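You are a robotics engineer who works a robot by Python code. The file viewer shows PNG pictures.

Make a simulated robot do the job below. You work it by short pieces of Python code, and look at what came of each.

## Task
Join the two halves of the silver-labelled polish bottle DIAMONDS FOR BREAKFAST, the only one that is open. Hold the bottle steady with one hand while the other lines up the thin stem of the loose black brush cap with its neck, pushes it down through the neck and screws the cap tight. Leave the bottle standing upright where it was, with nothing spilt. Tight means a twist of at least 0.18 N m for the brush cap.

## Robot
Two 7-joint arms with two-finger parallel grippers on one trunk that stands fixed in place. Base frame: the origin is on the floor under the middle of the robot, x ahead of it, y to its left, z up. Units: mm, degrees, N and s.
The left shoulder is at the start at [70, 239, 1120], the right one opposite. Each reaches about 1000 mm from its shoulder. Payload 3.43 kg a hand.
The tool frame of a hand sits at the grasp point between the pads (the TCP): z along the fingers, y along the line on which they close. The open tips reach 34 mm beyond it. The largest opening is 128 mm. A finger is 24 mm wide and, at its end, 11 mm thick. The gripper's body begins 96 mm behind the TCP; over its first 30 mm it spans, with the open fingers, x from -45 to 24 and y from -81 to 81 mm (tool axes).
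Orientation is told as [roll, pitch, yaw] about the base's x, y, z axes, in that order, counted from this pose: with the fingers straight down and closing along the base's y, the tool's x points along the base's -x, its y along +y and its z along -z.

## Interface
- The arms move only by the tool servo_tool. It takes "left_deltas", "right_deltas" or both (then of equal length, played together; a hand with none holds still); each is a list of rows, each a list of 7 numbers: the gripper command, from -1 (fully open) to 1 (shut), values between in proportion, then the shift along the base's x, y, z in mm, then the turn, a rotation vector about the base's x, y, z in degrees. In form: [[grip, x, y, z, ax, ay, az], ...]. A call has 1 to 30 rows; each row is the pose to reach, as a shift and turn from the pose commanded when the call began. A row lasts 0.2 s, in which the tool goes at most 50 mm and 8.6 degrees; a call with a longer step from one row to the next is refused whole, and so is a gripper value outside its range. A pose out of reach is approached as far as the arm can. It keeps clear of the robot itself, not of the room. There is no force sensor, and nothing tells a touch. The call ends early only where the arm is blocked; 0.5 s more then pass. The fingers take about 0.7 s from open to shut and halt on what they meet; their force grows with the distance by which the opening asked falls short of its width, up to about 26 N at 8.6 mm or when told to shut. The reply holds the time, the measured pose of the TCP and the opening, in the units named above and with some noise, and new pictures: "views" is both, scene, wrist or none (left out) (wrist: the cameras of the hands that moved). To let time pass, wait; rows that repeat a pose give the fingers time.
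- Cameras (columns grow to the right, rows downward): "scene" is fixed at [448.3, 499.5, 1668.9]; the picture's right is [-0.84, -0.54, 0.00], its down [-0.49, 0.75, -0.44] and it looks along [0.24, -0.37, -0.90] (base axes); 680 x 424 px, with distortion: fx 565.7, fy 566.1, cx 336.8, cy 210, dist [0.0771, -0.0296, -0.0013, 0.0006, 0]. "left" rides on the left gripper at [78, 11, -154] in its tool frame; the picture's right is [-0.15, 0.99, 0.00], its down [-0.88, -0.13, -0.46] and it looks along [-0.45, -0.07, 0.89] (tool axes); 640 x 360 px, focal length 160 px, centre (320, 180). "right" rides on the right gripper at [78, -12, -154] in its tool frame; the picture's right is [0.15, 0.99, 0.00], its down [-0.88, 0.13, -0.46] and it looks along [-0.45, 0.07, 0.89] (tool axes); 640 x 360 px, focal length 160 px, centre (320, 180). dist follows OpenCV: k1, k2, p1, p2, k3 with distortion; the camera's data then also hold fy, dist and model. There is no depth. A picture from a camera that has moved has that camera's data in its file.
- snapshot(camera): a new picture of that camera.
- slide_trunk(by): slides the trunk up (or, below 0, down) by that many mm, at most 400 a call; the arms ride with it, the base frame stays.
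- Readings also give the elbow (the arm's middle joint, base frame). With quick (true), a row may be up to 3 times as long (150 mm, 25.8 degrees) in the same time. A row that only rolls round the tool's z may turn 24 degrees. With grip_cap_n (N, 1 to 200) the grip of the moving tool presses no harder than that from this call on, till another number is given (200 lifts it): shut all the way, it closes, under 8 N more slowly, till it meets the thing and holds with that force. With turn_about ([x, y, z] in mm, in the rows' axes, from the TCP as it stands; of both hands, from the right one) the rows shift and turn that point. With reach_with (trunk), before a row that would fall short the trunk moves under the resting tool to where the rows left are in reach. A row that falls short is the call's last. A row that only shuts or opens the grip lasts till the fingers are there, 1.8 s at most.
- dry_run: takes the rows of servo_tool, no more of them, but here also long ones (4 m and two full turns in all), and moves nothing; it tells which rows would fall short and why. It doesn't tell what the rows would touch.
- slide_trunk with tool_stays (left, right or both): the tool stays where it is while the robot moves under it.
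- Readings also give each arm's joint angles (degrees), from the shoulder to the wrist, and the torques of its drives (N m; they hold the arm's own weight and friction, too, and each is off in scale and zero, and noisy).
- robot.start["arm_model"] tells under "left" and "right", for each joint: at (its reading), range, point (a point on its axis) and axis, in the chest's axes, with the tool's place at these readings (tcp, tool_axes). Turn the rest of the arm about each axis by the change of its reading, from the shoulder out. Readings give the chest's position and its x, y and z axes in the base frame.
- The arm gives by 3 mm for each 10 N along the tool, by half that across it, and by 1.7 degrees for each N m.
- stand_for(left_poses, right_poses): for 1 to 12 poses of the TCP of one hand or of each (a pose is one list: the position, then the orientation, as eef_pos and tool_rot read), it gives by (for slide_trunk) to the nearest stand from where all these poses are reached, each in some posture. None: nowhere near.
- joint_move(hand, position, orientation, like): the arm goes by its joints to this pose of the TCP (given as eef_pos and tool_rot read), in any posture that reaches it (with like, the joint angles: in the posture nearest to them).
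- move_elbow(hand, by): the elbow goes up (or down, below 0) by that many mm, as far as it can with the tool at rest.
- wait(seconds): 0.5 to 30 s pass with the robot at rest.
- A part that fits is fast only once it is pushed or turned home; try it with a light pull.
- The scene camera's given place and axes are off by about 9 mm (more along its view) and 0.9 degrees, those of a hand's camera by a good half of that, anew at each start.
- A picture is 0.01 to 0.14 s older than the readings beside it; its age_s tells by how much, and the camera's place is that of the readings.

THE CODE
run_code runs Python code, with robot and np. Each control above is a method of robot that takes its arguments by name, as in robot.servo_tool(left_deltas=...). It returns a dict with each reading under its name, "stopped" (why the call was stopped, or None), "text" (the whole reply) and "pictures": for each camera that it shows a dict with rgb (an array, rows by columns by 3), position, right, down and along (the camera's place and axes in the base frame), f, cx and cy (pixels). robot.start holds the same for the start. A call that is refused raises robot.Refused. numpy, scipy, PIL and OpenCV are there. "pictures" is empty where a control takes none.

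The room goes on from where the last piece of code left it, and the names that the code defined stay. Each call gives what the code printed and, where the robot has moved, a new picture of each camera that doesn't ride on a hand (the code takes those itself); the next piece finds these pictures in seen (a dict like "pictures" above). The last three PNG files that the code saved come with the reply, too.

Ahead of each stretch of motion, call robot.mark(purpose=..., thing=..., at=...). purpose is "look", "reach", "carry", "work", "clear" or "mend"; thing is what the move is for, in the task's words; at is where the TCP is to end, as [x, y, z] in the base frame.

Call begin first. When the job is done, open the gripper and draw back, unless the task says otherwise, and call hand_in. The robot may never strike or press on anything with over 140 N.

Request:
begin()

```text
The code runs in /workdir/runs/start0.
clock: 0.0
left_eef_pos: [356.6, 508.1, 1070.7]
left_tool_rot: [-0.1, 0.1, 0.1]
left_width: 128.2
left_joint angles: [20.4, 115.7, -7.7, 122.6, 117.8, -88.6, 25.9]
left_joint torques: [6.98, 22.13, 11.31, -3.72, -0.06, 0.41, -0.16]
left_elbow: [37.6, 626.9, 1299.8]
right_eef_pos: [637.9, -11.0, 1003.3]
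right_tool_rot: [0.0, 0.1, 0.0]
right_width: 127.9
right_joint angles: [90.2, 12.4, -70.6, 82.9, -92.4, 109.2, -109.9]
right_joint torques: [20.35, -1.15, 6.47, -2.02, -0.31, 0.14, 0.53]
right_elbow: [497.2, -300.8, 1131.3]
trunk travel left (down, up): [-600.0, 340.0]
chest position: [3.9, 2.5, 1119.7]
chest axes: [[1.0, 0.0004, -0.0033], [-0.0004, 1.0, -0.0018], [0.0033, 0.0018, 1.0]]
at 0 s; pictures: scene
```

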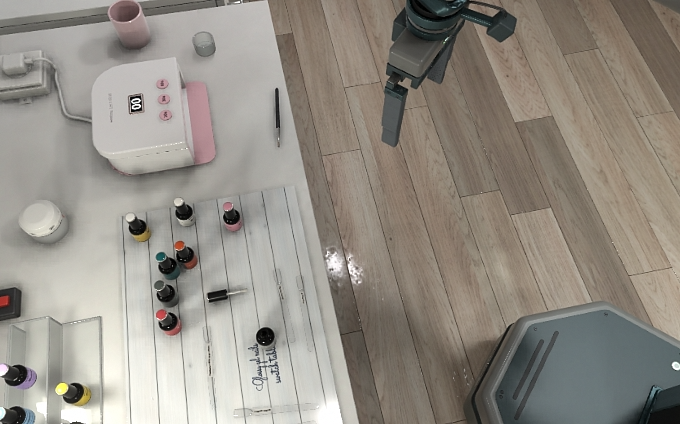

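```python
from PIL import Image
import cv2
print(robot.start.keys())
print(robot.start['text'] if 'text' in robot.start else '')
print(robot.start['arm_model'])
P={}
for c in ['scene','left','right']:
    r=robot.snapshot(camera=c)
    p=r['pictures'][c]; P[c]=p
    print(c,{k:v for k,v in p.items() if k!='rgb'})
    im=Image.fromarray(p['rgb'])
    im=im.resize((im.width*2,im.height*2),Image.LANCZOS); im.save(f'{c}0.png')
```

```text
dict_keys(['stopped', 'text', 'clock', 'left_eef_pos', 'left_tool_rot', 'left_width', 'left_joint angles', 'left_joint torques', 'left_elbow', 'right_eef_pos', 'right_tool_rot', 'right_width', 'right_joint angles', 'right_joint torques', 'right_elbow', 'trunk travel left (down, up)', 'chest position', 'chest axes', 'pictures', 'arm_model'])
clock: 0.0
left_eef_pos: [356.6, 508.1, 1070.7]
left_tool_rot: [-0.1, 0.1, 0.1]
left_width: 128.2
left_joint angles: [20.4, 115.7, -7.7, 122.6, 117.8, -88.6, 25.9]
left_joint torques: [6.98, 22.13, 11.31, -3.72, -0.06, 0.41, -0.16]
left_elbow: [37.6, 626.9, 1299.8]
right_eef_pos: [637.9, -11.0, 1003.3]
right_tool_rot: [0.0, 0.1, 0.0]
right_width: 127.9
right_joint angles: [90.2, 12.4, -70.6, 82.9, -92.4, 109.2, -109.9]
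right_joint torques: [20.35, -1.15, 6.47, -2.02, -0.31, 0.14, 0.53]
right_elbow: [497.2, -300.8, 1131.3]
trunk travel left (down, up): [-600.0, 340.0]
chest position: [3.9, 2.5, 1119.7]
chest axes: [[1.0, 0.0004, -0.0033], [-0.0004, 1.0, -0.0018], [0.0033, 0.0018, 1.0]]
{'left': {'at': [20.36, 115.69, -7.66, 122.59, 117.78, -88.57, 25.94], 'range': [[-66.0, 170.0], [-23.0, 147.0], [-147.0, 147.0], [2.0, 144.0], [-164.0, 164.0], [-115.0, 115.0], [-172.0, 172.0]], 'point': [[66.3, 161.3, 0.9], [66.3, 237.4, 1.0], [46.8, 353.1, 53.4], [32.8, 625.0, 183.3], [142.6, 603.7, 196.4], [348.4, 503.8, 191.5], [348.7, 503.9, 136.5]], 'axis': [[0.0, -1.0, -0.0018], [0.9364, -0.0006, 0.351], [0.1521, -0.9004, -0.4076], [0.1887, 0.4312, -0.8823], [-0.8993, 0.4367, 0.0211], [-0.4369, -0.8995, -0.0048], [-0.0055, -0.0026, 1.0]], 'slides': [False, False, False, False, False, False, False], 'tcp': [349.7, 504.4, -44.5], 'tool_axes': [[-1.0, -0.0006, -0.0055], [-0.0006, 1.0, 0.0026], [0.0055, 0.0026, -1.0]]}, 'right': {'at': [90.18, 12.37, -70.63, 82.85, -92.44, 109.18, -109.94], 'range': [[-66.0, 170.0], [-23.0, 147.0], [-147.0, 147.0], [2.0, 144.0], [-164.0, 164.0], [-115.0, 115.0], [-172.0, 172.0]], 'point': [[66.3, -165.3, 0.3], [66.3, -241.5, 0.1], [191.9, -269.0, 0.9], [491.3, -303.2, 13.6], [556.6, -218.3, 48.2], [629.8, -15.3, 124.4], [630.1, -15.1, 69.4]], 'axis': [[0.0, -1.0, -0.0018], [0.0064, 0.0018, -1.0], [0.9768, -0.2142, 0.0058], [-0.077, -0.3256, 0.9424], [0.32, 0.8871, 0.3327], [-0.9402, 0.3407, -0.0043], [0.0055, 0.0027, -1.0]], 'slides': [False, False, False, False, False, False, False], 'tcp': [631.1, -14.6, -111.6], 'tool_axes': [[-1.0, -0.0003, -0.0055], [-0.0003, 1.0, 0.0027], [0.0055, 0.0027, -1.0]]}}
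scene {'position': array([ 448.3,  499.5, 1668.9]), 'right': array([-0.8395, -0.5433,  0.    ]), 'down': array([-0.4872,  0.7528, -0.4427]), 'along': array([ 0.2405, -0.3717, -0.8967]), 'f': 565.7, 'cx': 336.8, 'cy': 210.0, 'fy': 566.1, 'dist': array([ 0.0771, -0.0296, -0.0013,  0.0006,  0.    ]), 'model': 'radial', 'age_s': 0.079}
left {'position': array([ 278.4,  518.9, 1224. ]), 'right': array([ 0.145 ,  0.9895, -0.0011]), 'down': array([ 0.8813, -0.1287,  0.4546]), 'along': array([ 0.4497, -0.0669, -0.8907]), 'f': 160.2, 'cx': 320.0, 'cy': 180.0, 'age_s': 0.077}
right {'position': array([ 559.9,  -22.7, 1158.2]), 'right': array([-0.1481,  0.9889, -0.    ]), 'down': array([0.8809, 0.1319, 0.4545]), 'along': array([ 0.4495,  0.0673, -0.8907]), 'f': 160.2, 'cx': 320.0, 'cy': 180.0, 'age_s': 0.093}
at 0 s; pictures: scene0.png, left0.png, right0.png
```

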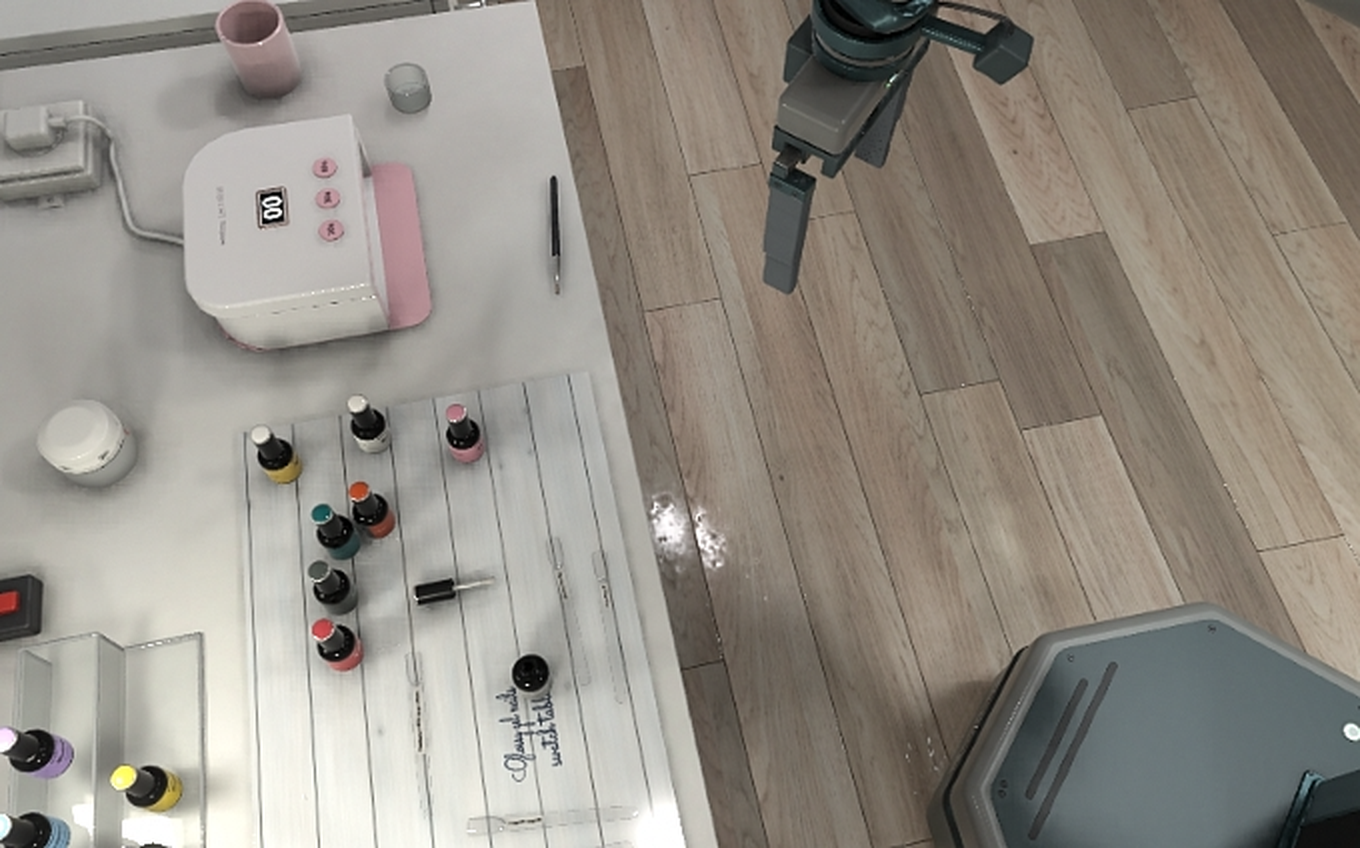

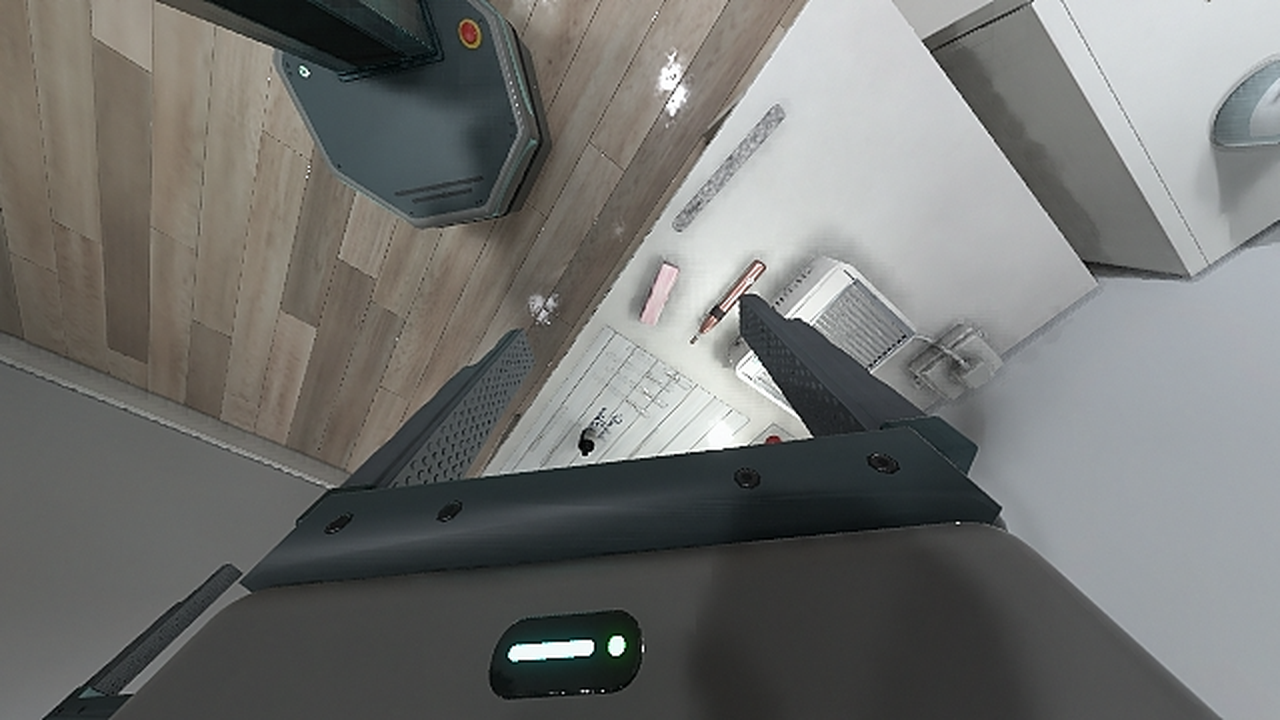

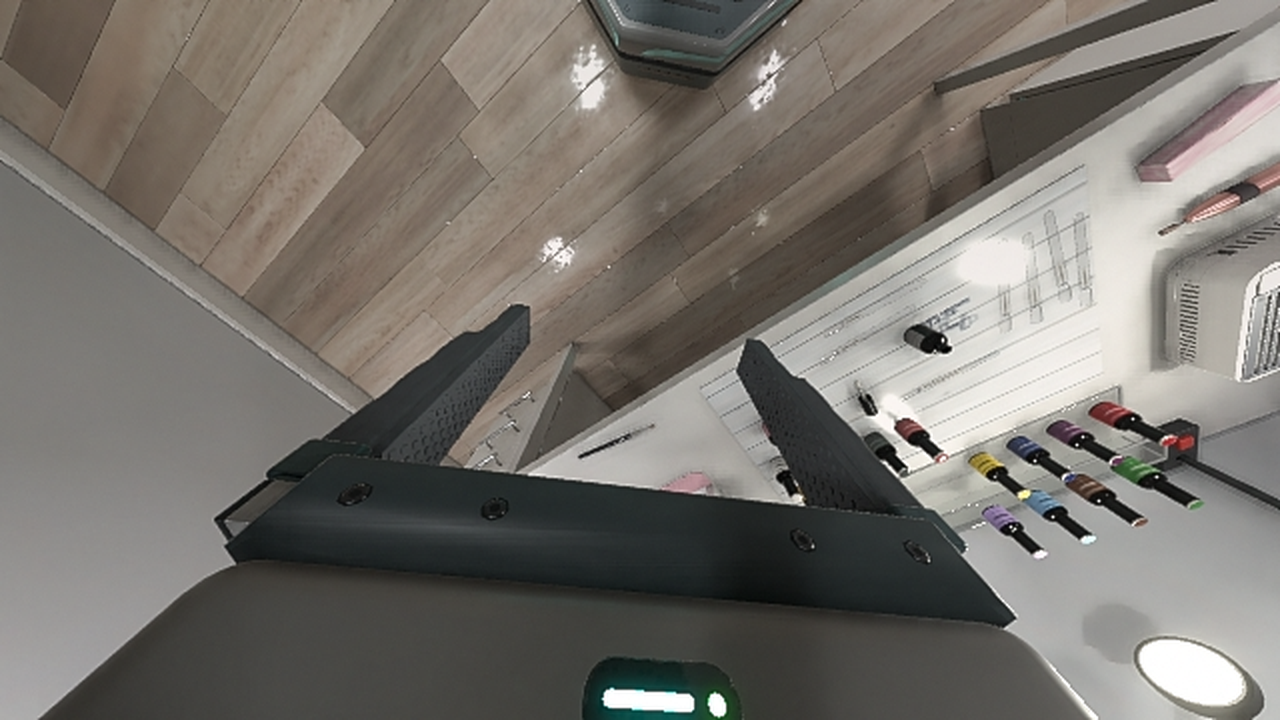

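```python
def crop(p,box,s,name,grid=10):
    x0,y0,x1,y1=box
    im=Image.fromarray(p['rgb']).crop(box).resize(((x1-x0)*s,(y1-y0)*s),Image.BICUBIC)
    a=np.array(im)
    if grid:
        for x in range((x0//grid+1)*grid,x1,grid):
            X=int((x-x0+0.5)*s); cv2.line(a,(X,0),(X,8),(255,0,0),1); cv2.putText(a,str(x),(X-12,20),cv2.FONT_HERSHEY_SIMPLEX,0.4,(255,0,0),1)
        for y in range((y0//grid+1)*grid,y1,grid):
            Y=int((y-y0+0.5)*s); cv2.line(a,(0,Y),(8,Y),(255,0,0),1); cv2.putText(a,str(y),(10,Y+4),cv2.FONT_HERSHEY_SIMPLEX,0.4,(255,0,0),1)
    Image.fromarray(a).save(name)
crop(P['scene'],(190,270,300,370),10,'a.png')
crop(P['right'],(410,150,500,240),10,'b.png')
crop(P['left'],(260,180,340,240),12,'c.png')
```

```text
at 0 s; pictures: a.png, b.png, c.png
```

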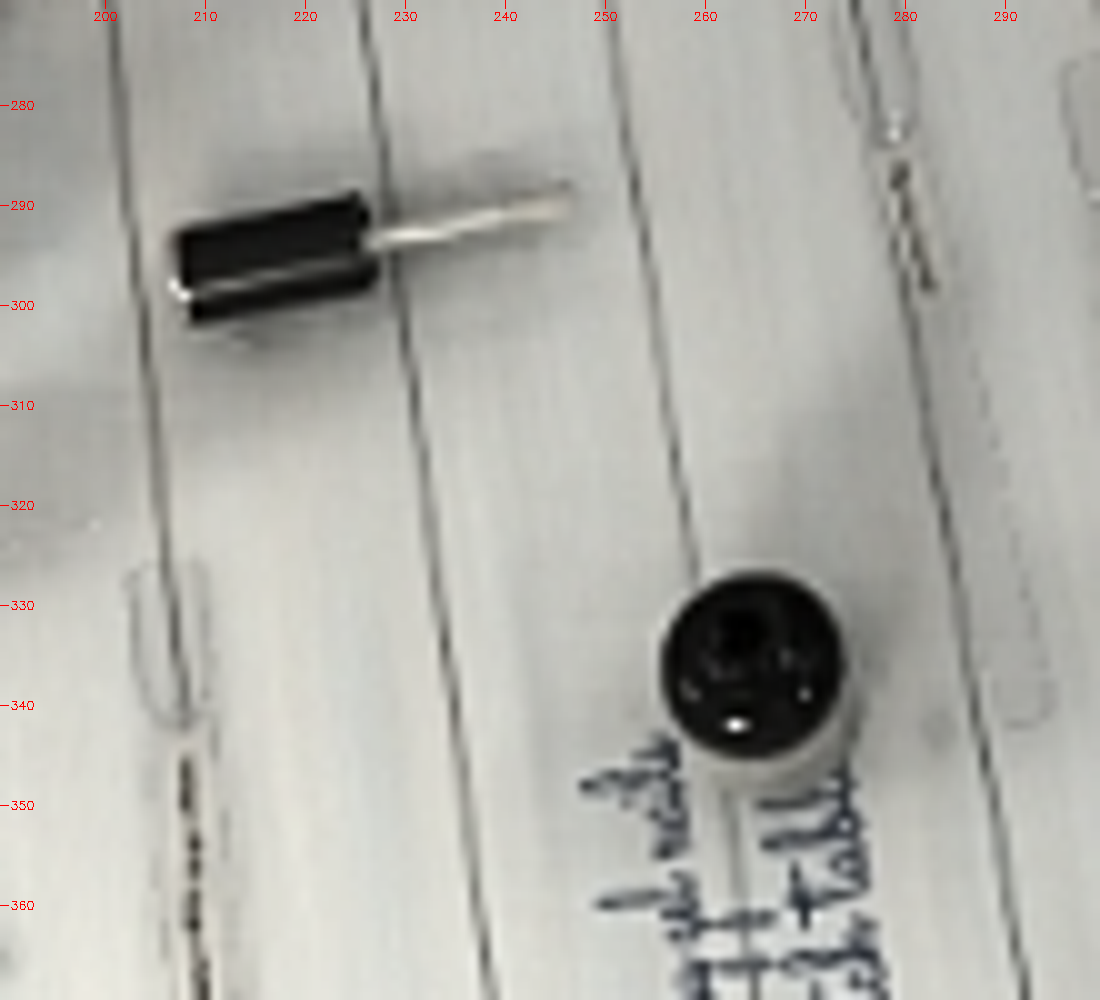

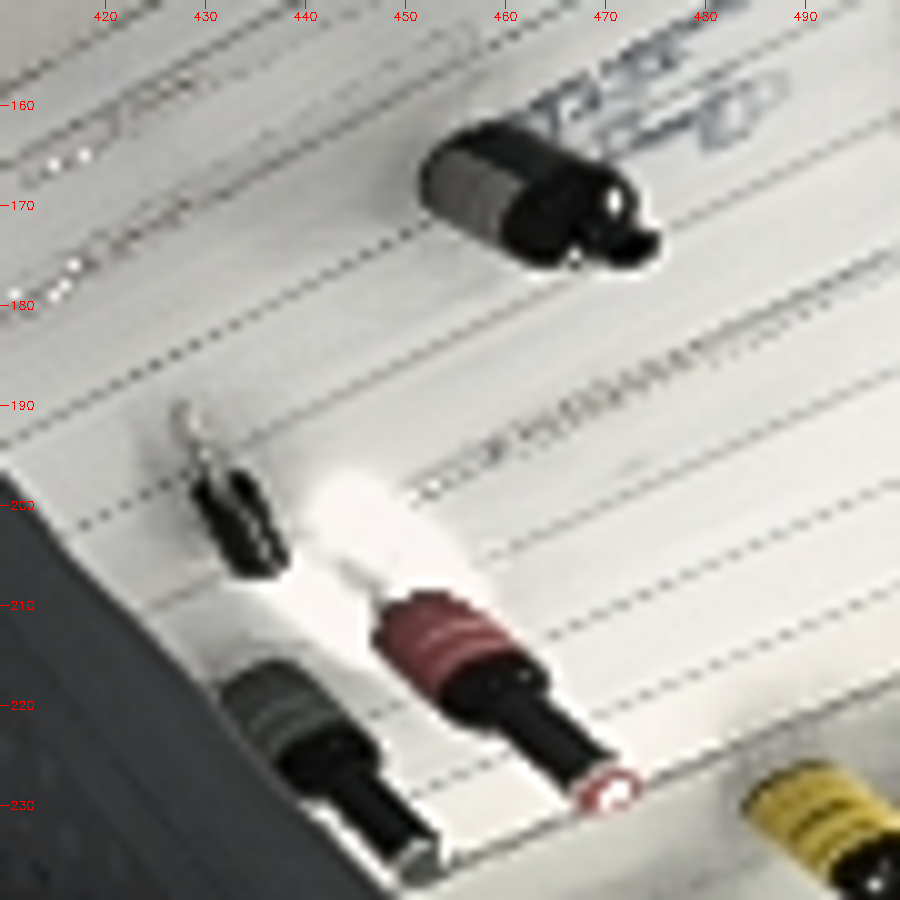

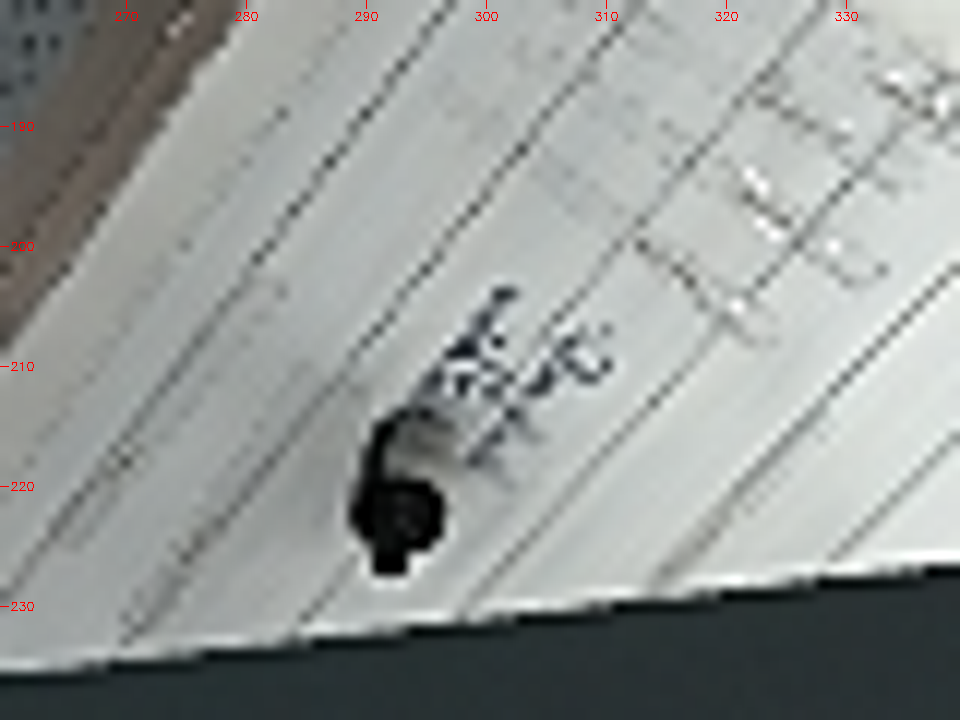

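```python
def ray(p,u,v):
    if 'dist' in p and p.get('dist') is not None:
        K=np.array([[p['f'],0,p['cx']],[0,p.get('fy',p['f']),p['cy']],[0,0,1]])
        x,y=cv2.undistortPoints(np.array([[[u,v]]],float),K,np.array(p['dist'],float))[0,0]
    else:
        x,y=(u-p['cx'])/p['f'],(v-p['cy'])/p['f']
    d=np.array(p['along'])+x*np.array(p['right'])+y*np.array(p['down'])
    return np.array(p['position'],float),d/np.linalg.norm(d)
def proj(p,X):
    d=np.array(X,float)-p['position']
    c=np.array([d@p['right'],d@p['down'],d@p['along']])
    if p.get('dist') is not None:
        K=np.array([[p['f'],0,p['cx']],[0,p.get('fy',p['f']),p['cy']],[0,0,1]])
        return cv2.projectPoints(c[None],np.zeros(3),np.zeros(3),K,np.array(p['dist'],float))[0][0,0]
    return np.array([p['cx']+p['f']*c[0]/c[2],p['cy']+p['f']*c[1]/c[2]])
def tri(obs):
    A=np.zeros((3,3));b=np.zeros(3);rs=[]
    for p,u,v in obs:
        o,d=ray(p,u,v);M=np.eye(3)-np.outer(d,d);A+=M;b+=M@o;rs.append((o,d))
    X=np.linalg.solve(A,b)
    return X,[round(float(np.linalg.norm(np.cross(X-o,d))),1) for o,d in rs]
def onz(p,u,v,z):
    o,d=ray(p,u,v);return o+d*(z-o[2])/d[2]
np.set_printoptions(precision=1,suppress=True,linewidth=150)
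S,L,R=P['scene'],P['left'],P['right']
print('neck top',tri([(S,263.8,332.3),(R,472.5,174),(L,292,226)]))
print('neck top SR',tri([(S,263.8,332.3),(R,472.5,174)]))
print('neck top LR',tri([(L,292,226),(R,472.5,174)]))
print('cap end',tri([(S,207.5,297.3),(R,435.5,205.5)]))
print('cap mouth',tri([(S,226.3,293.5),(R,431.5,198.5)]))
print('brush tip',tri([(S,246.5,289.7),(R,427.5,189.5)]))
print('red top',tri([(S,161.3,315),(R,470.5,228.7)]))
print('grey top',tri([(S,159,285),(R,451,235.5)]))
print('mat corner near right',tri([(S,294.5,186),(R,350,193)]))
print('mat corner near left',tri([(L,303.5,162.5),(R,542.5,82.5)]))
print('brush end',tri([(S,276.8,88.5),(R,289.5,228.5)]))
print('brush tip',tri([(S,278.5,146.5),(R,327,212.5)]))
```

```text
neck top (array([662.8, 370.6, 799.2]), [6.3, 5.9, 8.4])
neck top SR (array([666. , 376.3, 796.7]), [3.5, 3.5])
neck top LR (array([662.4, 365.7, 801.8]), [6.1, 6.1])
cap end (array([792.5, 372.5, 753.6]), [5.5, 5.5])
cap mouth (array([771. , 350.2, 751.8]), [5.6, 5.6])
brush tip (array([745.9, 326.5, 749.1]), [4.2, 4.2])
red top (array([810.9, 440.5, 820.2]), [7.2, 7.2])
grey top (array([847. , 405.3, 816.2]), [6.9, 6.9])
mat corner near right (array([800. , 109.5, 731.6]), [5.7, 5.7])
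mat corner near left (array([453.6, 443.8, 754.2]), [6.3, 6.3])
brush end (array([960.4, -61.1, 739.5]), [11.2, 11.2])
brush tip (array([877.9,  52.8, 735.6]), [9.5, 9.5])
at 0 s; pictures: none, as the robot has not moved
```

```python
from scipy.spatial.transform import Rotation as Rot
from scipy.optimize import least_squares
def projN(p,X):
    d=X-p['position']
    c=np.stack([d@p['right'],d@p['down'],d@p['along']],-1)
    x=c[...,0]/c[...,2];y=c[...,1]/c[...,2]
    if p.get('dist') is not None:
        k1,k2,p1,p2,k3=p['dist'];r2=x*x+y*y;k=1+k1*r2+k2*r2*r2
        x,y=x*k+2*p1*x*y+p2*(r2+2*x*x),y*k+p1*(r2+2*y*y)+2*p2*x*y
    return np.stack([p['cx']+p['f']*x,p['cy']+p.get('fy',p['f'])*y],-1)
def topmap(p,z,x0,x1,y0,y1,s=1.5,grid=50):
    xs=np.arange(x1,x0,-1/s);ys=np.arange(y1,y0,-1/s)
    X,Y=np.meshgrid(xs,ys,indexing='ij')
    uv=projN(p,np.stack([X,Y,np.full_like(X,z)],-1)).astype(np.float32)
    a=cv2.remap(p['rgb'],uv[...,0],uv[...,1],cv2.INTER_CUBIC)
    if grid:
        for x in range(int(np.ceil(x0/grid))*grid,x1,grid):
            r=int((x1-x)*s);cv2.line(a,(0,r),(a.shape[1],r),(0,160,255),1);cv2.putText(a,str(x),(2,r-2),0,0.4,(255,0,0),1)
        for y in range(int(np.ceil(y0/grid))*grid,y1,grid):
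            c=int((y1-y)*s);cv2.line(a,(c,0),(c,a.shape[0]),(0,160,255),1);cv2.putText(a,str(y),(c+2,12),0,0.4,(255,0,0),1)
    return a
for n,p in P.items():
    Image.fromarray(topmap(p,745,250,1000,0,800,1.3,100)).save(f'map_{n}.png')
R0=np.array([[-1,0,0],[0,1,0],[0,0,-1.]])
def rpy2R(r): return Rot.from_euler('xyz',r,degrees=True).as_matrix()@R0
def R2rpy(M): return Rot.from_matrix(M@R0.T).as_euler('xyz',degrees=True)
AM=robot.start['arm_model']
CH=np.array(robot.start['chest position']);CA=np.array(robot.start['chest axes']).T
def fk(h,q,ch=None,pts=False):
    m=AM[h];ch=CH if ch is None else ch
    Rm=np.eye(3);t=np.zeros(3);out=[]
    for i in range(7):
        a=np.array(m['axis'][i]);a=a/np.linalg.norm(a);p=np.array(m['point'][i])
        out.append(ch+CA@(Rm@p+t))
        Ri=Rot.from_rotvec(a*np.radians(q[i]-m['at'][i])).as_matrix()
        t=Rm@(p-Ri@p)+t;Rm=Rm@Ri
    pos=ch+CA@(Rm@np.array(m['tcp'])+t);M=CA@Rm@np.array(m['tool_axes']).T
    return (pos,M,out) if pts else (pos,M)
for h in ['left','right']:
    print(fk(h,robot.start[h+'_joint angles']))
    q=np.array(robot.start[h+'_joint angles']);
    for e in [2,10,20,30,40,50]:
        q[3]=e;o=fk(h,q,pts=True)[2];print(e,np.linalg.norm(o[5]-o[1]))
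```

```text
(array([ 353. ,  507. , 1073.1]), array([[-1., -0.,  0.],
       [-0.,  1.,  0.],
       [-0.,  0., -1.]]))
2 766.0150932564153
10 767.8112013545136
20 764.8714652985516
30 756.1946659188509
40 741.8497647658081
50 721.9510913494264
(array([ 634.4,  -12.2, 1006.4]), array([[-1., -0.,  0.],
       [-0.,  1.,  0.],
       [-0.,  0., -1.]]))
2 766.0236055653769
10 767.8205549336984
20 764.8818403768199
30 756.2060221714783
40 741.8620603045882
50 721.9642888896442
at 0 s; pictures: map_scene.png, map_left.png, map_right.png
```

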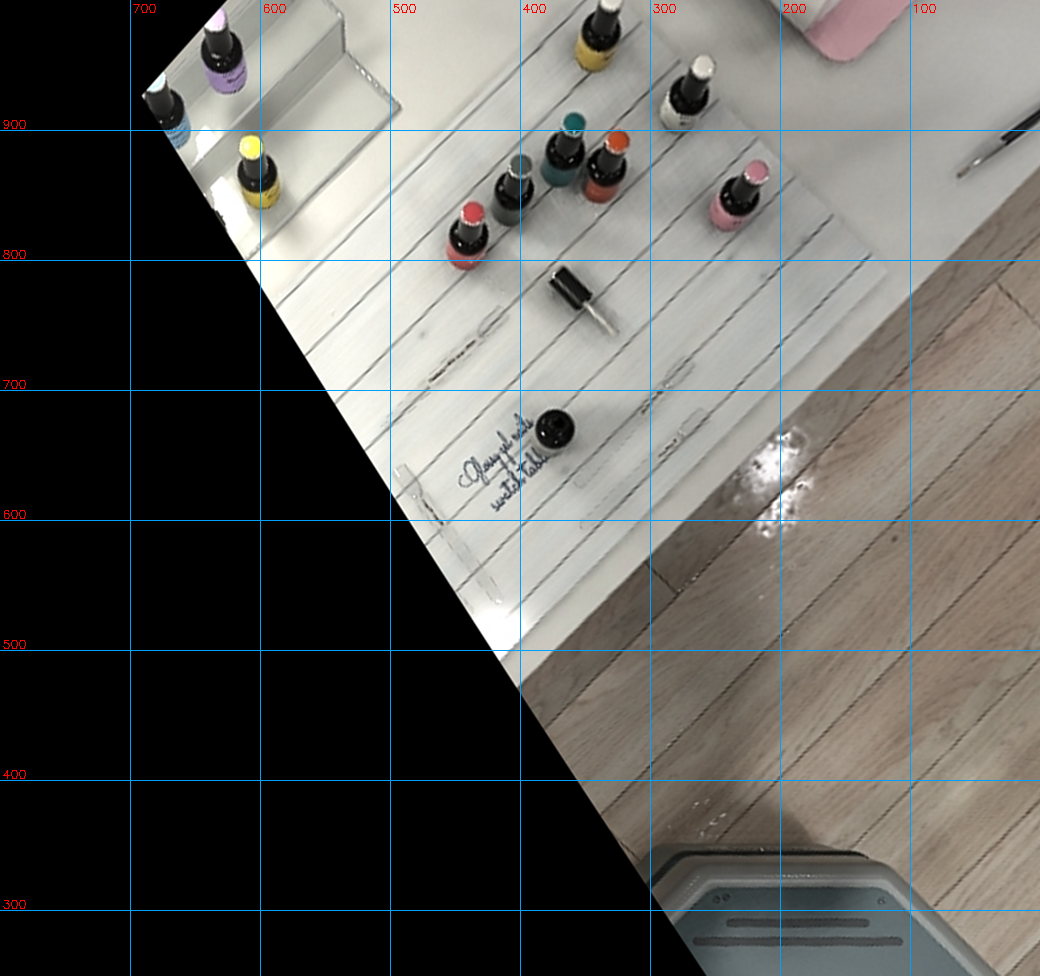

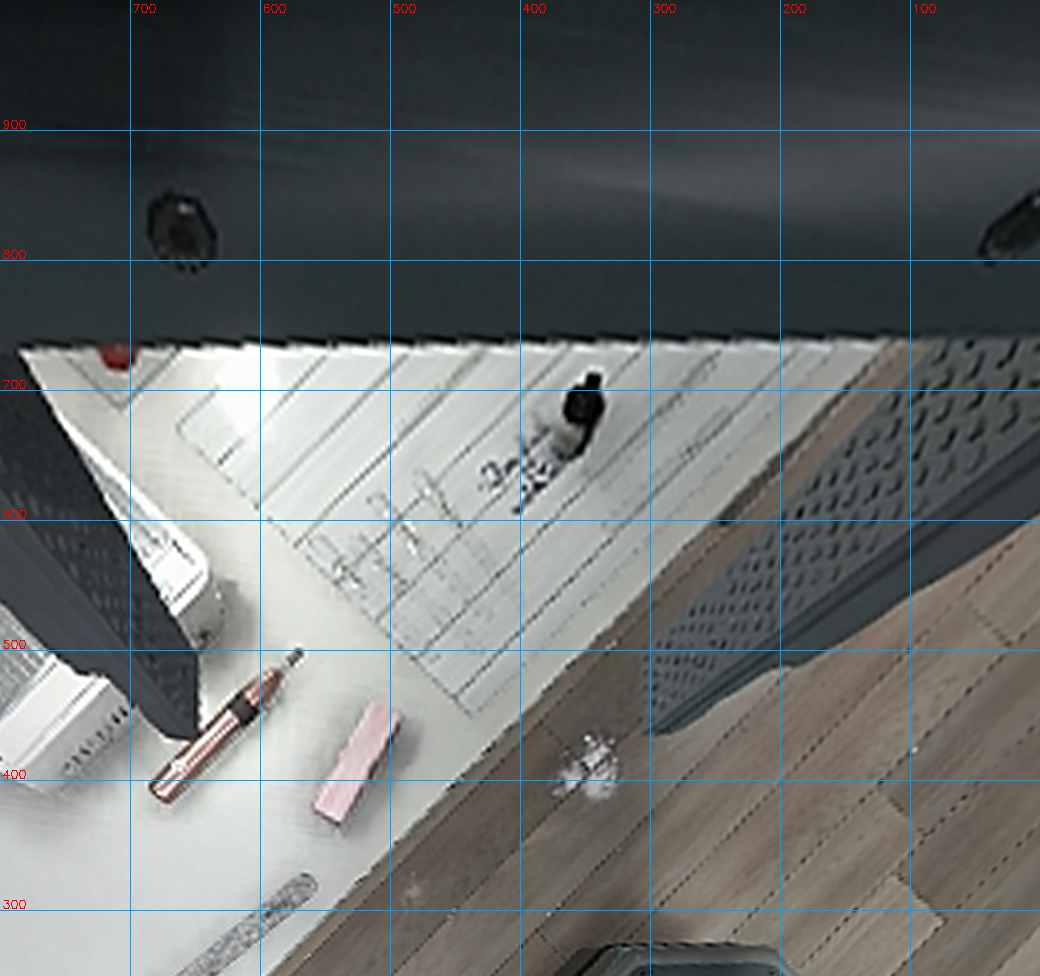

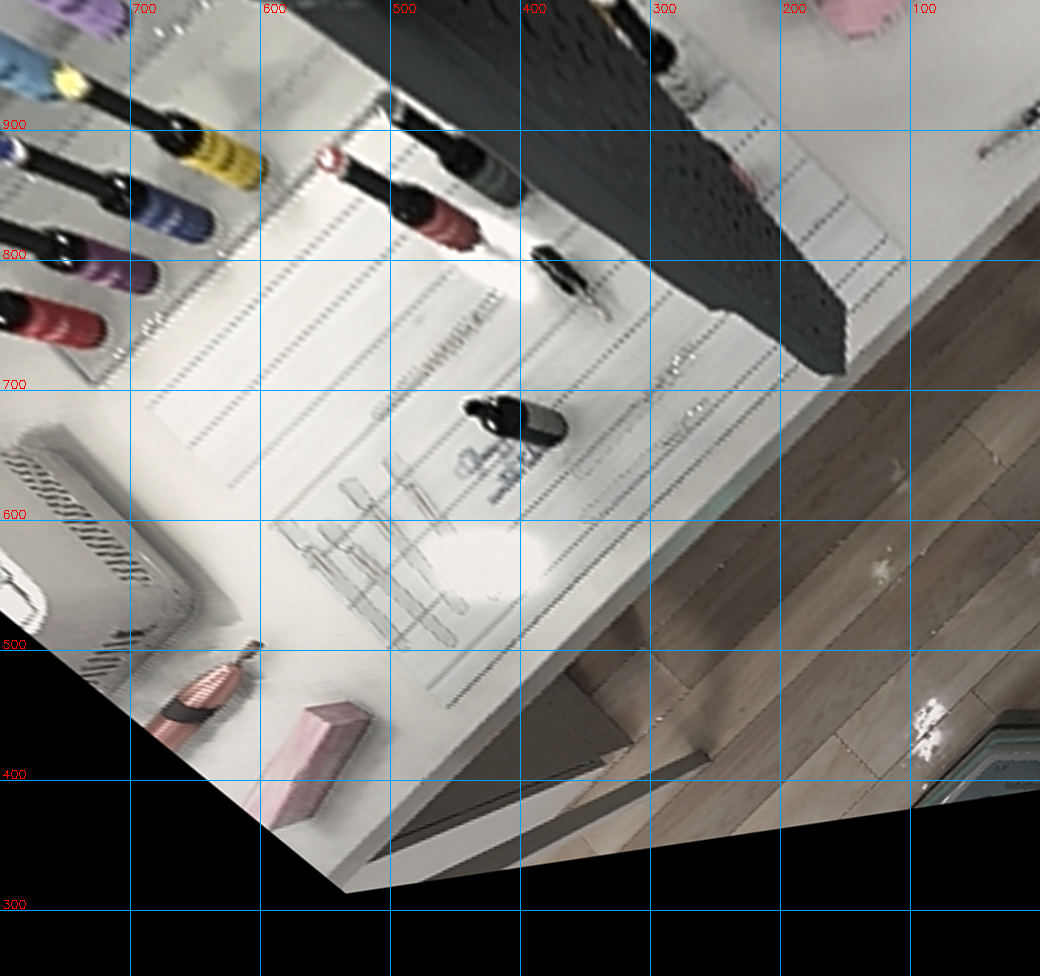

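```python
def Rz(a): return Rot.from_euler('z',a,degrees=True).as_matrix()
def toolR(heading,pitch,camup):
    # fingers point along heading, pitched down by pitch (90 = straight down)
    h=np.radians(heading);t=np.radians(pitch)
    z=np.array([np.cos(h)*np.cos(t),np.sin(h)*np.cos(t),-np.sin(t)])
    x=np.array([np.cos(h)*np.sin(t),np.sin(h)*np.sin(t),np.cos(t)])*(1 if camup else -1)
    return np.stack([x,np.cross(z,x),z],1)
def ik_all(h,pos,M,dz=0,n=40,seed=0):
    rg=np.array(AM[h]['range']);rng=np.random.default_rng(seed);ch=CH+[0,0,dz];sols=[]
    mid=rg.mean(1);half=(rg[:,1]-rg[:,0])/2
    for k in range(n):
        q0=mid+half*rng.uniform(-.8,.8,7)
        def f(q):
            p,Rm=fk(h,q,ch)
            return np.r_[p-pos,Rot.from_matrix(Rm@M.T).as_rotvec()*300,0.5*((q-mid)/half)**3]
        s=least_squares(f,q0,bounds=(rg[:,0],rg[:,1]),max_nfev=60)
        if np.linalg.norm(s.fun[:6])<1.5 and not any(np.abs(s.x-q).max()<25 for q in sols): sols.append(s.x)
    for q in sols: print('   ',q.round(0),'elbow',fk(h,q,ch,True)[2][3].round(0))
    return sols
B=np.array([664,373,750.])
import time;t0=time.time()
for nm,h,pos,M in [('R camdown 70','right',B+[0,0,22],toolR(70,22,False)),('R camup 70','right',B+[0,0,22],toolR(70,20,True)),
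   ('L grasp','left',np.array([782,361,758.]),toolR(46,95,True)),('L insert','left',B+[0,0,71],toolR(-20,5,True)),('L top','left',B+[0,0,71],toolR(-20,90,True))]:
    print(nm); ik_all(h,pos-M[:,2]*(15 if h=='right' else 27),M,dz=-80,n=10)
print(time.time()-t0)
```

```text
R camdown 70
    [ 70.  -6. -87.  69.  56. -20.  15.] elbow [ 467. -162.  895.]
    [  78.   -7. -101.   69. -136.   11. -140.] elbow [ 482. -157.  947.]
R camup 70
    [  81.   -7. -108.   69.   10.   -8. -100.] elbow [ 485. -154.  966.]
    [  57.   -8.  -68.   69. -125.   30.   -6.] elbow [ 430. -148.  824.]
    [  73.   -6.  -94.   69.   49.  -14. -153.] elbow [ 474. -164.  913.]
    [  87.  -10. -118.   69.  147.    9.  134.] elbow [ 486. -138. 1004.]
L grasp
    [ 91.  28. -98.  41. -79.  88.  58.] elbow [ 463.  415. 1042.]
    [  98.   -4.  122.   41. -118.  -81. -165.] elbow [ 498.  235. 1082.]
    [  87.   28.  -85.   41.   89.  -93. -122.] elbow [ 462.  415. 1021.]
    [ 93.  -6. 106.  41.  77.  88.  13.] elbow [ 499.  223. 1055.]
L insert
    [ 17.  73. -38. 118. -34. -18. -78.] elbow [139. 643. 907.]
    [  41.  -16.   68.  118. -138.  104.  -68.] elbow [357. 149. 734.]
    [   6.   66.  -20.  118.   -6.  -15. -111.] elbow [122. 625. 857.]
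    [ 30.  76. -54. 118. 136.  22. 116.] elbow [152. 649. 937.]
    [   4.   28.   16.  118. -120.   45.  -23.] elbow [129. 447. 668.]
    [ 43.  77. -69. 118. -49. -25. -57.] elbow [161. 652. 958.]
L top
    [ 102.   49. -102.   85.  -82.   87.   15.] elbow [ 371.  541. 1096.]
    [117. -16. 130.  85.  58.  64. -72.] elbow [ 451.  145. 1215.]
    [-58. 140.  41.  85. -62.  67.   9.] elbow [ 373.  500. 1200.]
    [  85.  -23.   74.   85.  -84. -103.   99.] elbow [ 476.  102. 1011.]
    [ 85. -23.  74.  85.  96. 103. -81.] elbow [ 476.  102. 1011.]
    [  88.   49.  -80.   85.   88.  -98. -164.] elbow [ 375.  542. 1037.]
12.650779485702515
at 0 s; pictures: none, as the robot has not moved
```

```python
st=robot.start
def pose(r,h): return np.array(r[h+'_eef_pos'],float),rpy2R(r[h+'_tool_rot'])
def overlay(p,box,s,pts,name=None,lines=None):
    x0,y0,x1,y1=box
    a=np.array(Image.fromarray(p['rgb']).crop(box).resize(((x1-x0)*s,(y1-y0)*s),Image.BICUBIC))
    f=lambda uv:(int((uv[0]-x0+.5)*s),int((uv[1]-y0+.5)*s))
    for uv in pts: cv2.circle(a,f(uv),3,(0,255,0),-1)
    for l in (lines or []):
        for i in range(len(l)-1): cv2.line(a,f(l[i]),f(l[i+1]),(0,255,255),1)
    g=10 if (x1-x0)<200 else 20
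    for x in range((x0//g+1)*g,x1,g):
        X=int((x-x0+0.5)*s); cv2.line(a,(X,0),(X,8),(255,0,0),1); cv2.putText(a,str(x),(X-12,20),0,0.4,(255,0,0),1)
    for y in range((y0//g+1)*g,y1,g):
        Y=int((y-y0+0.5)*s); cv2.line(a,(0,Y),(8,Y),(255,0,0),1); cv2.putText(a,str(y),(10,Y+4),0,0.4,(255,0,0),1)
    if name: Image.fromarray(a).save(name)
    return a
for h in ['left','right']:
    t,M=pose(st,h);p=P[h]
    print(h,'cam in tool',M.T@(p['position']-t),[(M.T@p[k]).round(3).tolist() for k in ['right','down','along']])
    pts=[proj(p,t+M@np.array([x,y,z])) for x in(-12,12) for y in (-64,64) for z in (34,0,-34)]
    q=dict(p);q['rgb']=(255*(p['rgb']/255.)**0.55).astype(np.uint8)
    overlay(q,(200,135,440,235),6,pts,f'f_{h}.png')
```

```text
left cam in tool [  78.4   10.7 -153.2] [[-0.147, 0.989, -0.001], [-0.88, -0.131, -0.456], [-0.451, -0.066, 0.89]]
right cam in tool [  78.3  -11.7 -154.8] [[0.148, 0.989, 0.0], [-0.88, 0.132, -0.456], [-0.451, 0.067, 0.89]]
at 0 s; pictures: f_left.png, f_right.png
```

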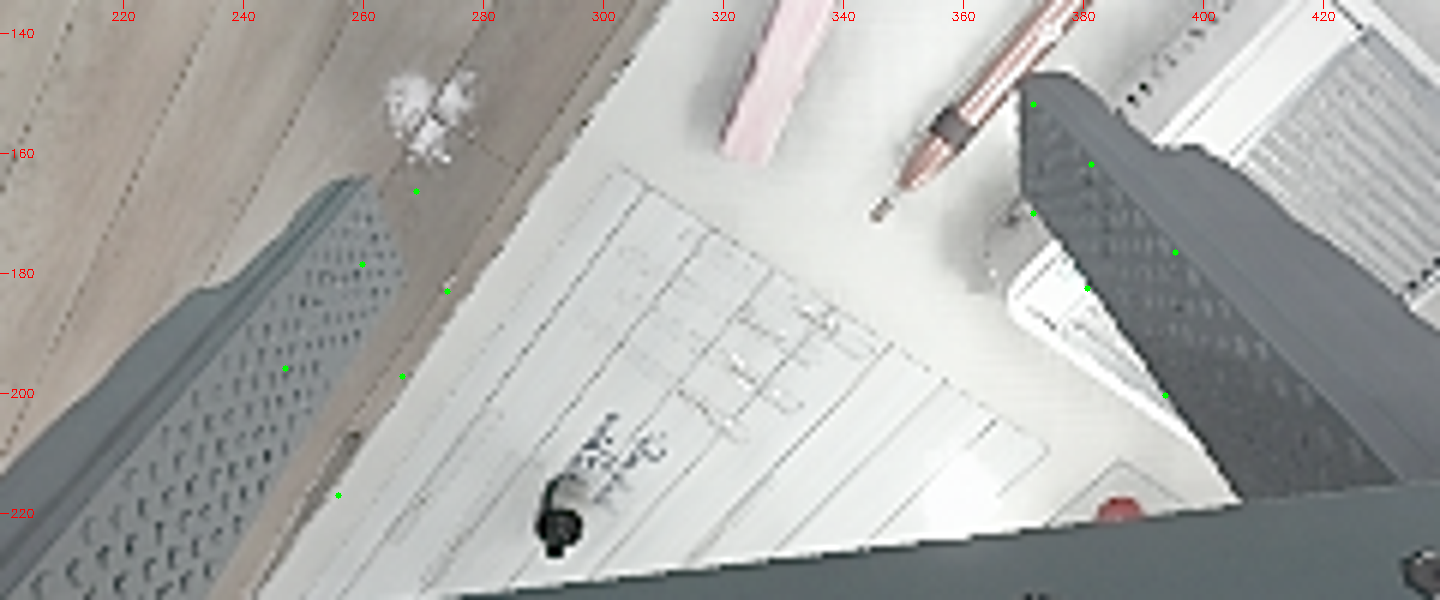

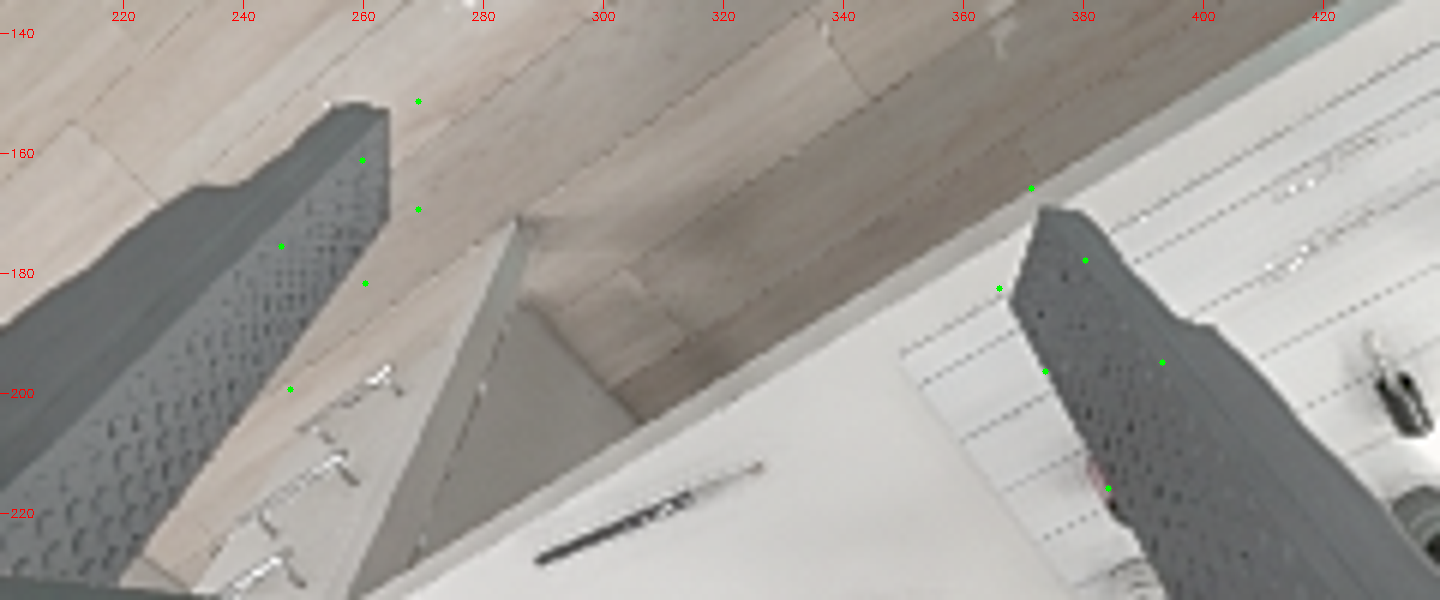

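```python
from scipy.spatial.transform import Slerp
cmd={h:pose(st,h) for h in ['left','right']}
cmd['left']=(cmd['left'][0],R0.copy());cmd['right']=(cmd['right'][0],R0.copy())
grip={'left':-1.,'right':-1.}
def g_of(w): return float(np.clip(1-2*w/128,-1,1))
def ease(n,a=0.25):
    # trapezoid speed profile, n samples in (0,1]
    t=np.linspace(0,1,2001);v=np.minimum(1,np.minimum(t,1-t)/a+0.15);s=np.cumsum(v);s=(s-s[0])/(s[-1]-s[0])
    return np.interp(np.arange(1,n+1)/n,t,s)
def rows_from(h,poses,gs,base=None):
    p0,M0=cmd[h] if base is None else base;out=[]
    for (p,M),g in zip(poses,gs):
        out.append([float(g)]+[float(v) for v in p-p0]+[float(v) for v in Rot.from_matrix(M@M0.T).as_rotvec(degrees=True)])
    return out
def steps(h,poses,base=None):
    ps=[cmd[h] if base is None else base]+list(poses)
    return max(np.linalg.norm(b[0]-a[0]) for a,b in zip(ps,ps[1:])),max(np.degrees(Rot.from_matrix(b[1]@a[1].T).magnitude()) for a,b in zip(ps,ps[1:]))
def line(a,b,ss,via=None):
    sl=Slerp([0,1],Rot.from_matrix([a[1],b[1]]));out=[]
    for s in ss:
        p=a[0]+(b[0]-a[0])*s if via is None else (1-s)**2*a[0]+2*s*(1-s)*via+s*s*b[0]
        out.append((p,sl(min(1,max(0,s))).as_matrix()))
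    return out
LOG=[]
def go(left=None,right=None,views='none',**kw):
    a={}
    for h,x in(('left',left),('right',right)):
        if x is not None:
            gs=x[1] if np.ndim(x[1]) else [x[1]]*len(x[0])
            a[h+'_deltas']=rows_from(h,x[0],gs)
    r=robot.servo_tool(views=views,**a,**kw)
    for h,x in(('left',left),('right',right)):
        if x is not None: cmd[h]=x[0][-1];grip[h]=a[h+'_deltas'][-1][0]
    LOG.append(r);report(r);return r
def report(r):
    print('t',r['clock'],'stopped',r['stopped'],'chest',r.get('chest position'))
    for h in['left','right']:
        if h+'_eef_pos' in r:
            p,M=pose(r,h)
            print(h,p,'err',p-cmd[h][0],'roterr',np.round(Rot.from_matrix(M@cmd[h][1].T).as_rotvec(degrees=True),2).tolist(),'w',r[h+'_width'],'q',r[h+'_joint angles'],'tau',r[h+'_joint torques'],'elbow',r[h+'_elbow'])
def dry(left=None,right=None):
    a={}
    for h,x in(('left',left),('right',right)):
        if x is not None:
            gs=x[1] if np.ndim(x[1]) else [x[1]]*len(x[0])
            a[h+'_deltas']=rows_from(h,x[0],gs)
    r=robot.dry_run(**a);print(r['text']);return r
TZ=750.
ML=toolR(46,96,True);Cg=np.array([783,365,TZ+8.3])
Lg=(Cg-28*ML[:,2],ML);Lh=(Lg[0]+[0,0,75],ML)
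MR=toolR(65,22,False);Rg=(np.array([664,373,TZ+22])-15*MR[:,2],MR)
Rh=(Rg[0]-75*MR[:,2]+[0,0,10],MR)
n=20;ss=ease(n)
lp=line(cmd['left'],Lh,ss,via=np.array([700,400,1010.]));rp=line(cmd['right'],Rh,ss,via=np.array([590,170,900.]))
print(steps('left',lp),steps('right',rp),Lh[0],Rh[0])
r=dry((lp,0),(rp,0))
print(r.keys())
r=dry((lp+[Lg],0),(rp+[Rg],0))
```

```text
(np.float64(39.36736805042393), np.float64(8.181031450314775)) (np.float64(24.504714966582824), np.float64(5.569719446252351)) [785.  367.1 861.1] [628.7 297.4 815.7]
left hand would fall short: row 15, 16, 17, 18, 19, 20 (row 15: joint 1, 2 at its end (1 is at the shoulder); short by 13.0 mm and 4.0 degrees; another posture of the arm reaches the last pose; with reach_with the robot looks for a place from which the rows are in reach)
dict_keys(['stopped', 'text', 'left hand would fall short', 'pictures'])
left hand would fall short: row 15, 16, 17, 18, 19, 20, 21 (row 15: joint 1, 2 at its end (1 is at the shoulder); short by 13.0 mm and 4.0 degrees; another posture of the arm reaches the last pose; with reach_with the robot looks for a place from which the rows are in reach)
at 0 s; pictures: scene
```

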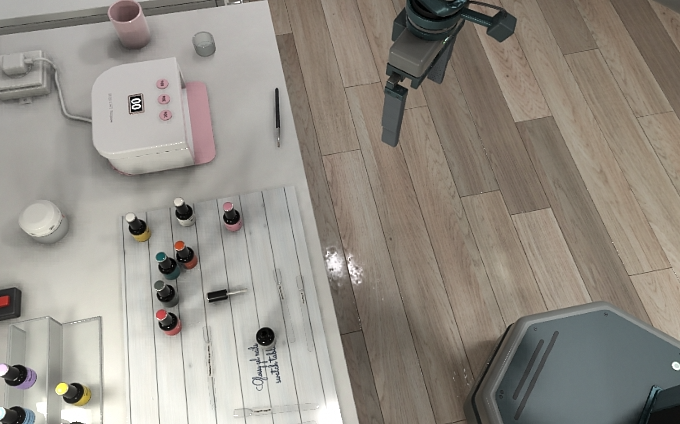

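```python
def ik(h,pos,M,q0,ch=None,w=0.05):
    rg=np.array(AM[h]['range']);q0=np.array(q0,float)
    def f(q):
        p,Rm=fk(h,q,ch);return np.r_[p-pos,Rot.from_matrix(Rm@M.T).as_rotvec()*300,w*(q-q0)]
    s=least_squares(f,np.clip(q0,rg[:,0]+.1,rg[:,1]-.1),bounds=(rg[:,0],rg[:,1]));return s.x,np.linalg.norm(s.fun[:6])
Lh=(Lg[0]+[0,0,95],ML)
for q0 in ([87,28,-85,41,89,-93,-122],[80,28,-65,41,70,-93,-122]):
    q1,e=ik('left',*Lh,q0);print(q1,e)
    qs=np.array(st['left_joint angles'])
    for s in np.linspace(0,1,11):
        p,M,o=fk('left',qs+(q1-qs)*s,pts=True);print(round(s,1),p,M[:,2].round(2).tolist(),o[3])
print(robot.stand_for(left_poses=[list(Lh[0])+list(R2rpy(ML)),list(Lg[0])+list(R2rpy(ML))],right_poses=[list(Rh[0])+list(R2rpy(MR)),list(Rg[0])+list(R2rpy(MR))])['text'])
```

```text
[  88.    27.5  -84.4   37.3   90.1  -94.9 -124.1] 0.010892819073868827
0.0 [ 353.   507.  1073.1] [0.0, 0.0, -1.0] [  36.9  627.8 1301.8]
0.1 [ 386.5  542.8 1045.4] [0.06, -0.13, -0.99] [  44.9  652.4 1237.8]
0.2 [ 423.4  567.5 1006. ] [0.1, -0.25, -0.96] [  68.4  665.9 1176.2]
0.3 [465.2 576.8 959.9] [0.11, -0.34, -0.93] [ 105.8  668.1 1121.5]
0.4 [511.7 569.1 913.4] [0.1, -0.41, -0.91] [ 154.5  659.  1077.3]
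0.5 [561.1 546.2 872.3] [0.06, -0.45, -0.89] [ 211.   639.1 1046.4]
0.6 [610.9 512.1 841.7] [0.01, -0.45, -0.89] [ 271.1  609.  1030.7]
0.7 [659.1 472.5 825. ] [-0.04, -0.41, -0.91] [ 330.6  569.7 1030.4]
0.8 [704.4 432.8 824.5] [-0.08, -0.34, -0.94] [ 385.1  522.3 1045. ]
0.9 [746.6 397.1 842.5] [-0.09, -0.22, -0.97] [ 430.9  468.3 1072.4]
1.0 [785.  367.1 881.1] [-0.07, -0.08, -0.99] [ 464.9  409.2 1109.9]
[  82.6   26.2  -64.6   37.3   73.2 -101.2 -125. ] 0.012958148043358758
0.0 [ 353.   507.  1073.1] [0.0, 0.0, -1.0] [  36.9  627.8 1301.8]
0.1 [ 391.1  547.2 1052.7] [0.09, -0.1, -0.99] [  46.3  652.3 1238.2]
0.2 [ 430.6  578.3 1020.6] [0.14, -0.19, -0.97] [  70.1  665.8 1176.7]
0.3 [473.8 595.4 980.4] [0.17, -0.26, -0.95] [ 107.1  668.  1121.4]
0.4 [521.2 595.5 937.5] [0.16, -0.31, -0.93] [ 154.8  658.8 1075.7]
0.5 [571.6 578.8 897.9] [0.14, -0.35, -0.93] [ 210.1  638.6 1042.2]
0.6 [622.5 547.5 866.6] [0.09, -0.36, -0.93] [ 269.3  608.  1022.9]
0.7 [671.2 506.  847.4] [0.04, -0.34, -0.94] [ 328.4  567.8 1018.2]
0.8 [715.5 459.2 842.7] [-0.01, -0.29, -0.96] [ 383.2  519.3 1027.7]
0.9 [753.7 411.8 853.7] [-0.05, -0.2, -0.98] [ 430.2  463.7 1050. ]
1.0 [785.  367.1 881.1] [-0.07, -0.08, -0.99] [ 466.   402.6 1082.6]
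by: None
at 0 s; pictures: scene
```

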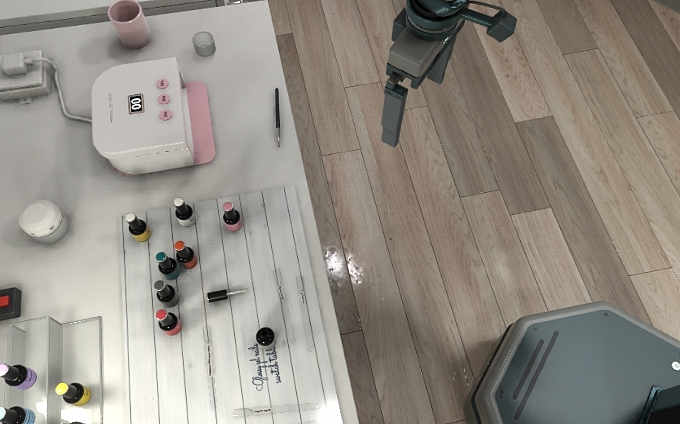

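```python
def PL(x): return [float(v) for v in list(x[0])+list(R2rpy(x[1]))]
for nm,x in(('Lh',Lh),('Lg',Lg)):
    print(nm,PL(x),robot.stand_for(left_poses=[PL(x)])['text'])
for th in (0,2,4):
    M=toolR(46,90+th,True);x=(Cg-28*M[:,2],M)
    print(th,robot.stand_for(left_poses=[PL(x)])['text'])
for nm,x in(('Rh',Rh),('Rg',Rg)):
    print(nm,PL(x),robot.stand_for(right_poses=[PL(x)])['text'])
```

```text
Lh [785.0331240148826, 367.1053615491065, 881.1466130703116, 0.0, -5.999999999999996, -133.99999999999997] by: None
Lg [785.0331240148826, 367.1053615491065, 786.1466130703116, 0.0, -5.999999999999996, -133.99999999999997] by: None
0 by: -100.0
2 by: None
4 by: None
Rh [628.7339653962049, 297.3717447332317, 815.7145934074321, -6.3611093629270335e-15, -68.0, 65.0] by: 0.0
Rg [658.1223275660342, 360.39529078887193, 777.6190989012387, -6.3611093629270335e-15, -68.0, 65.0] by: -200.0
at 0 s; pictures: scene
```

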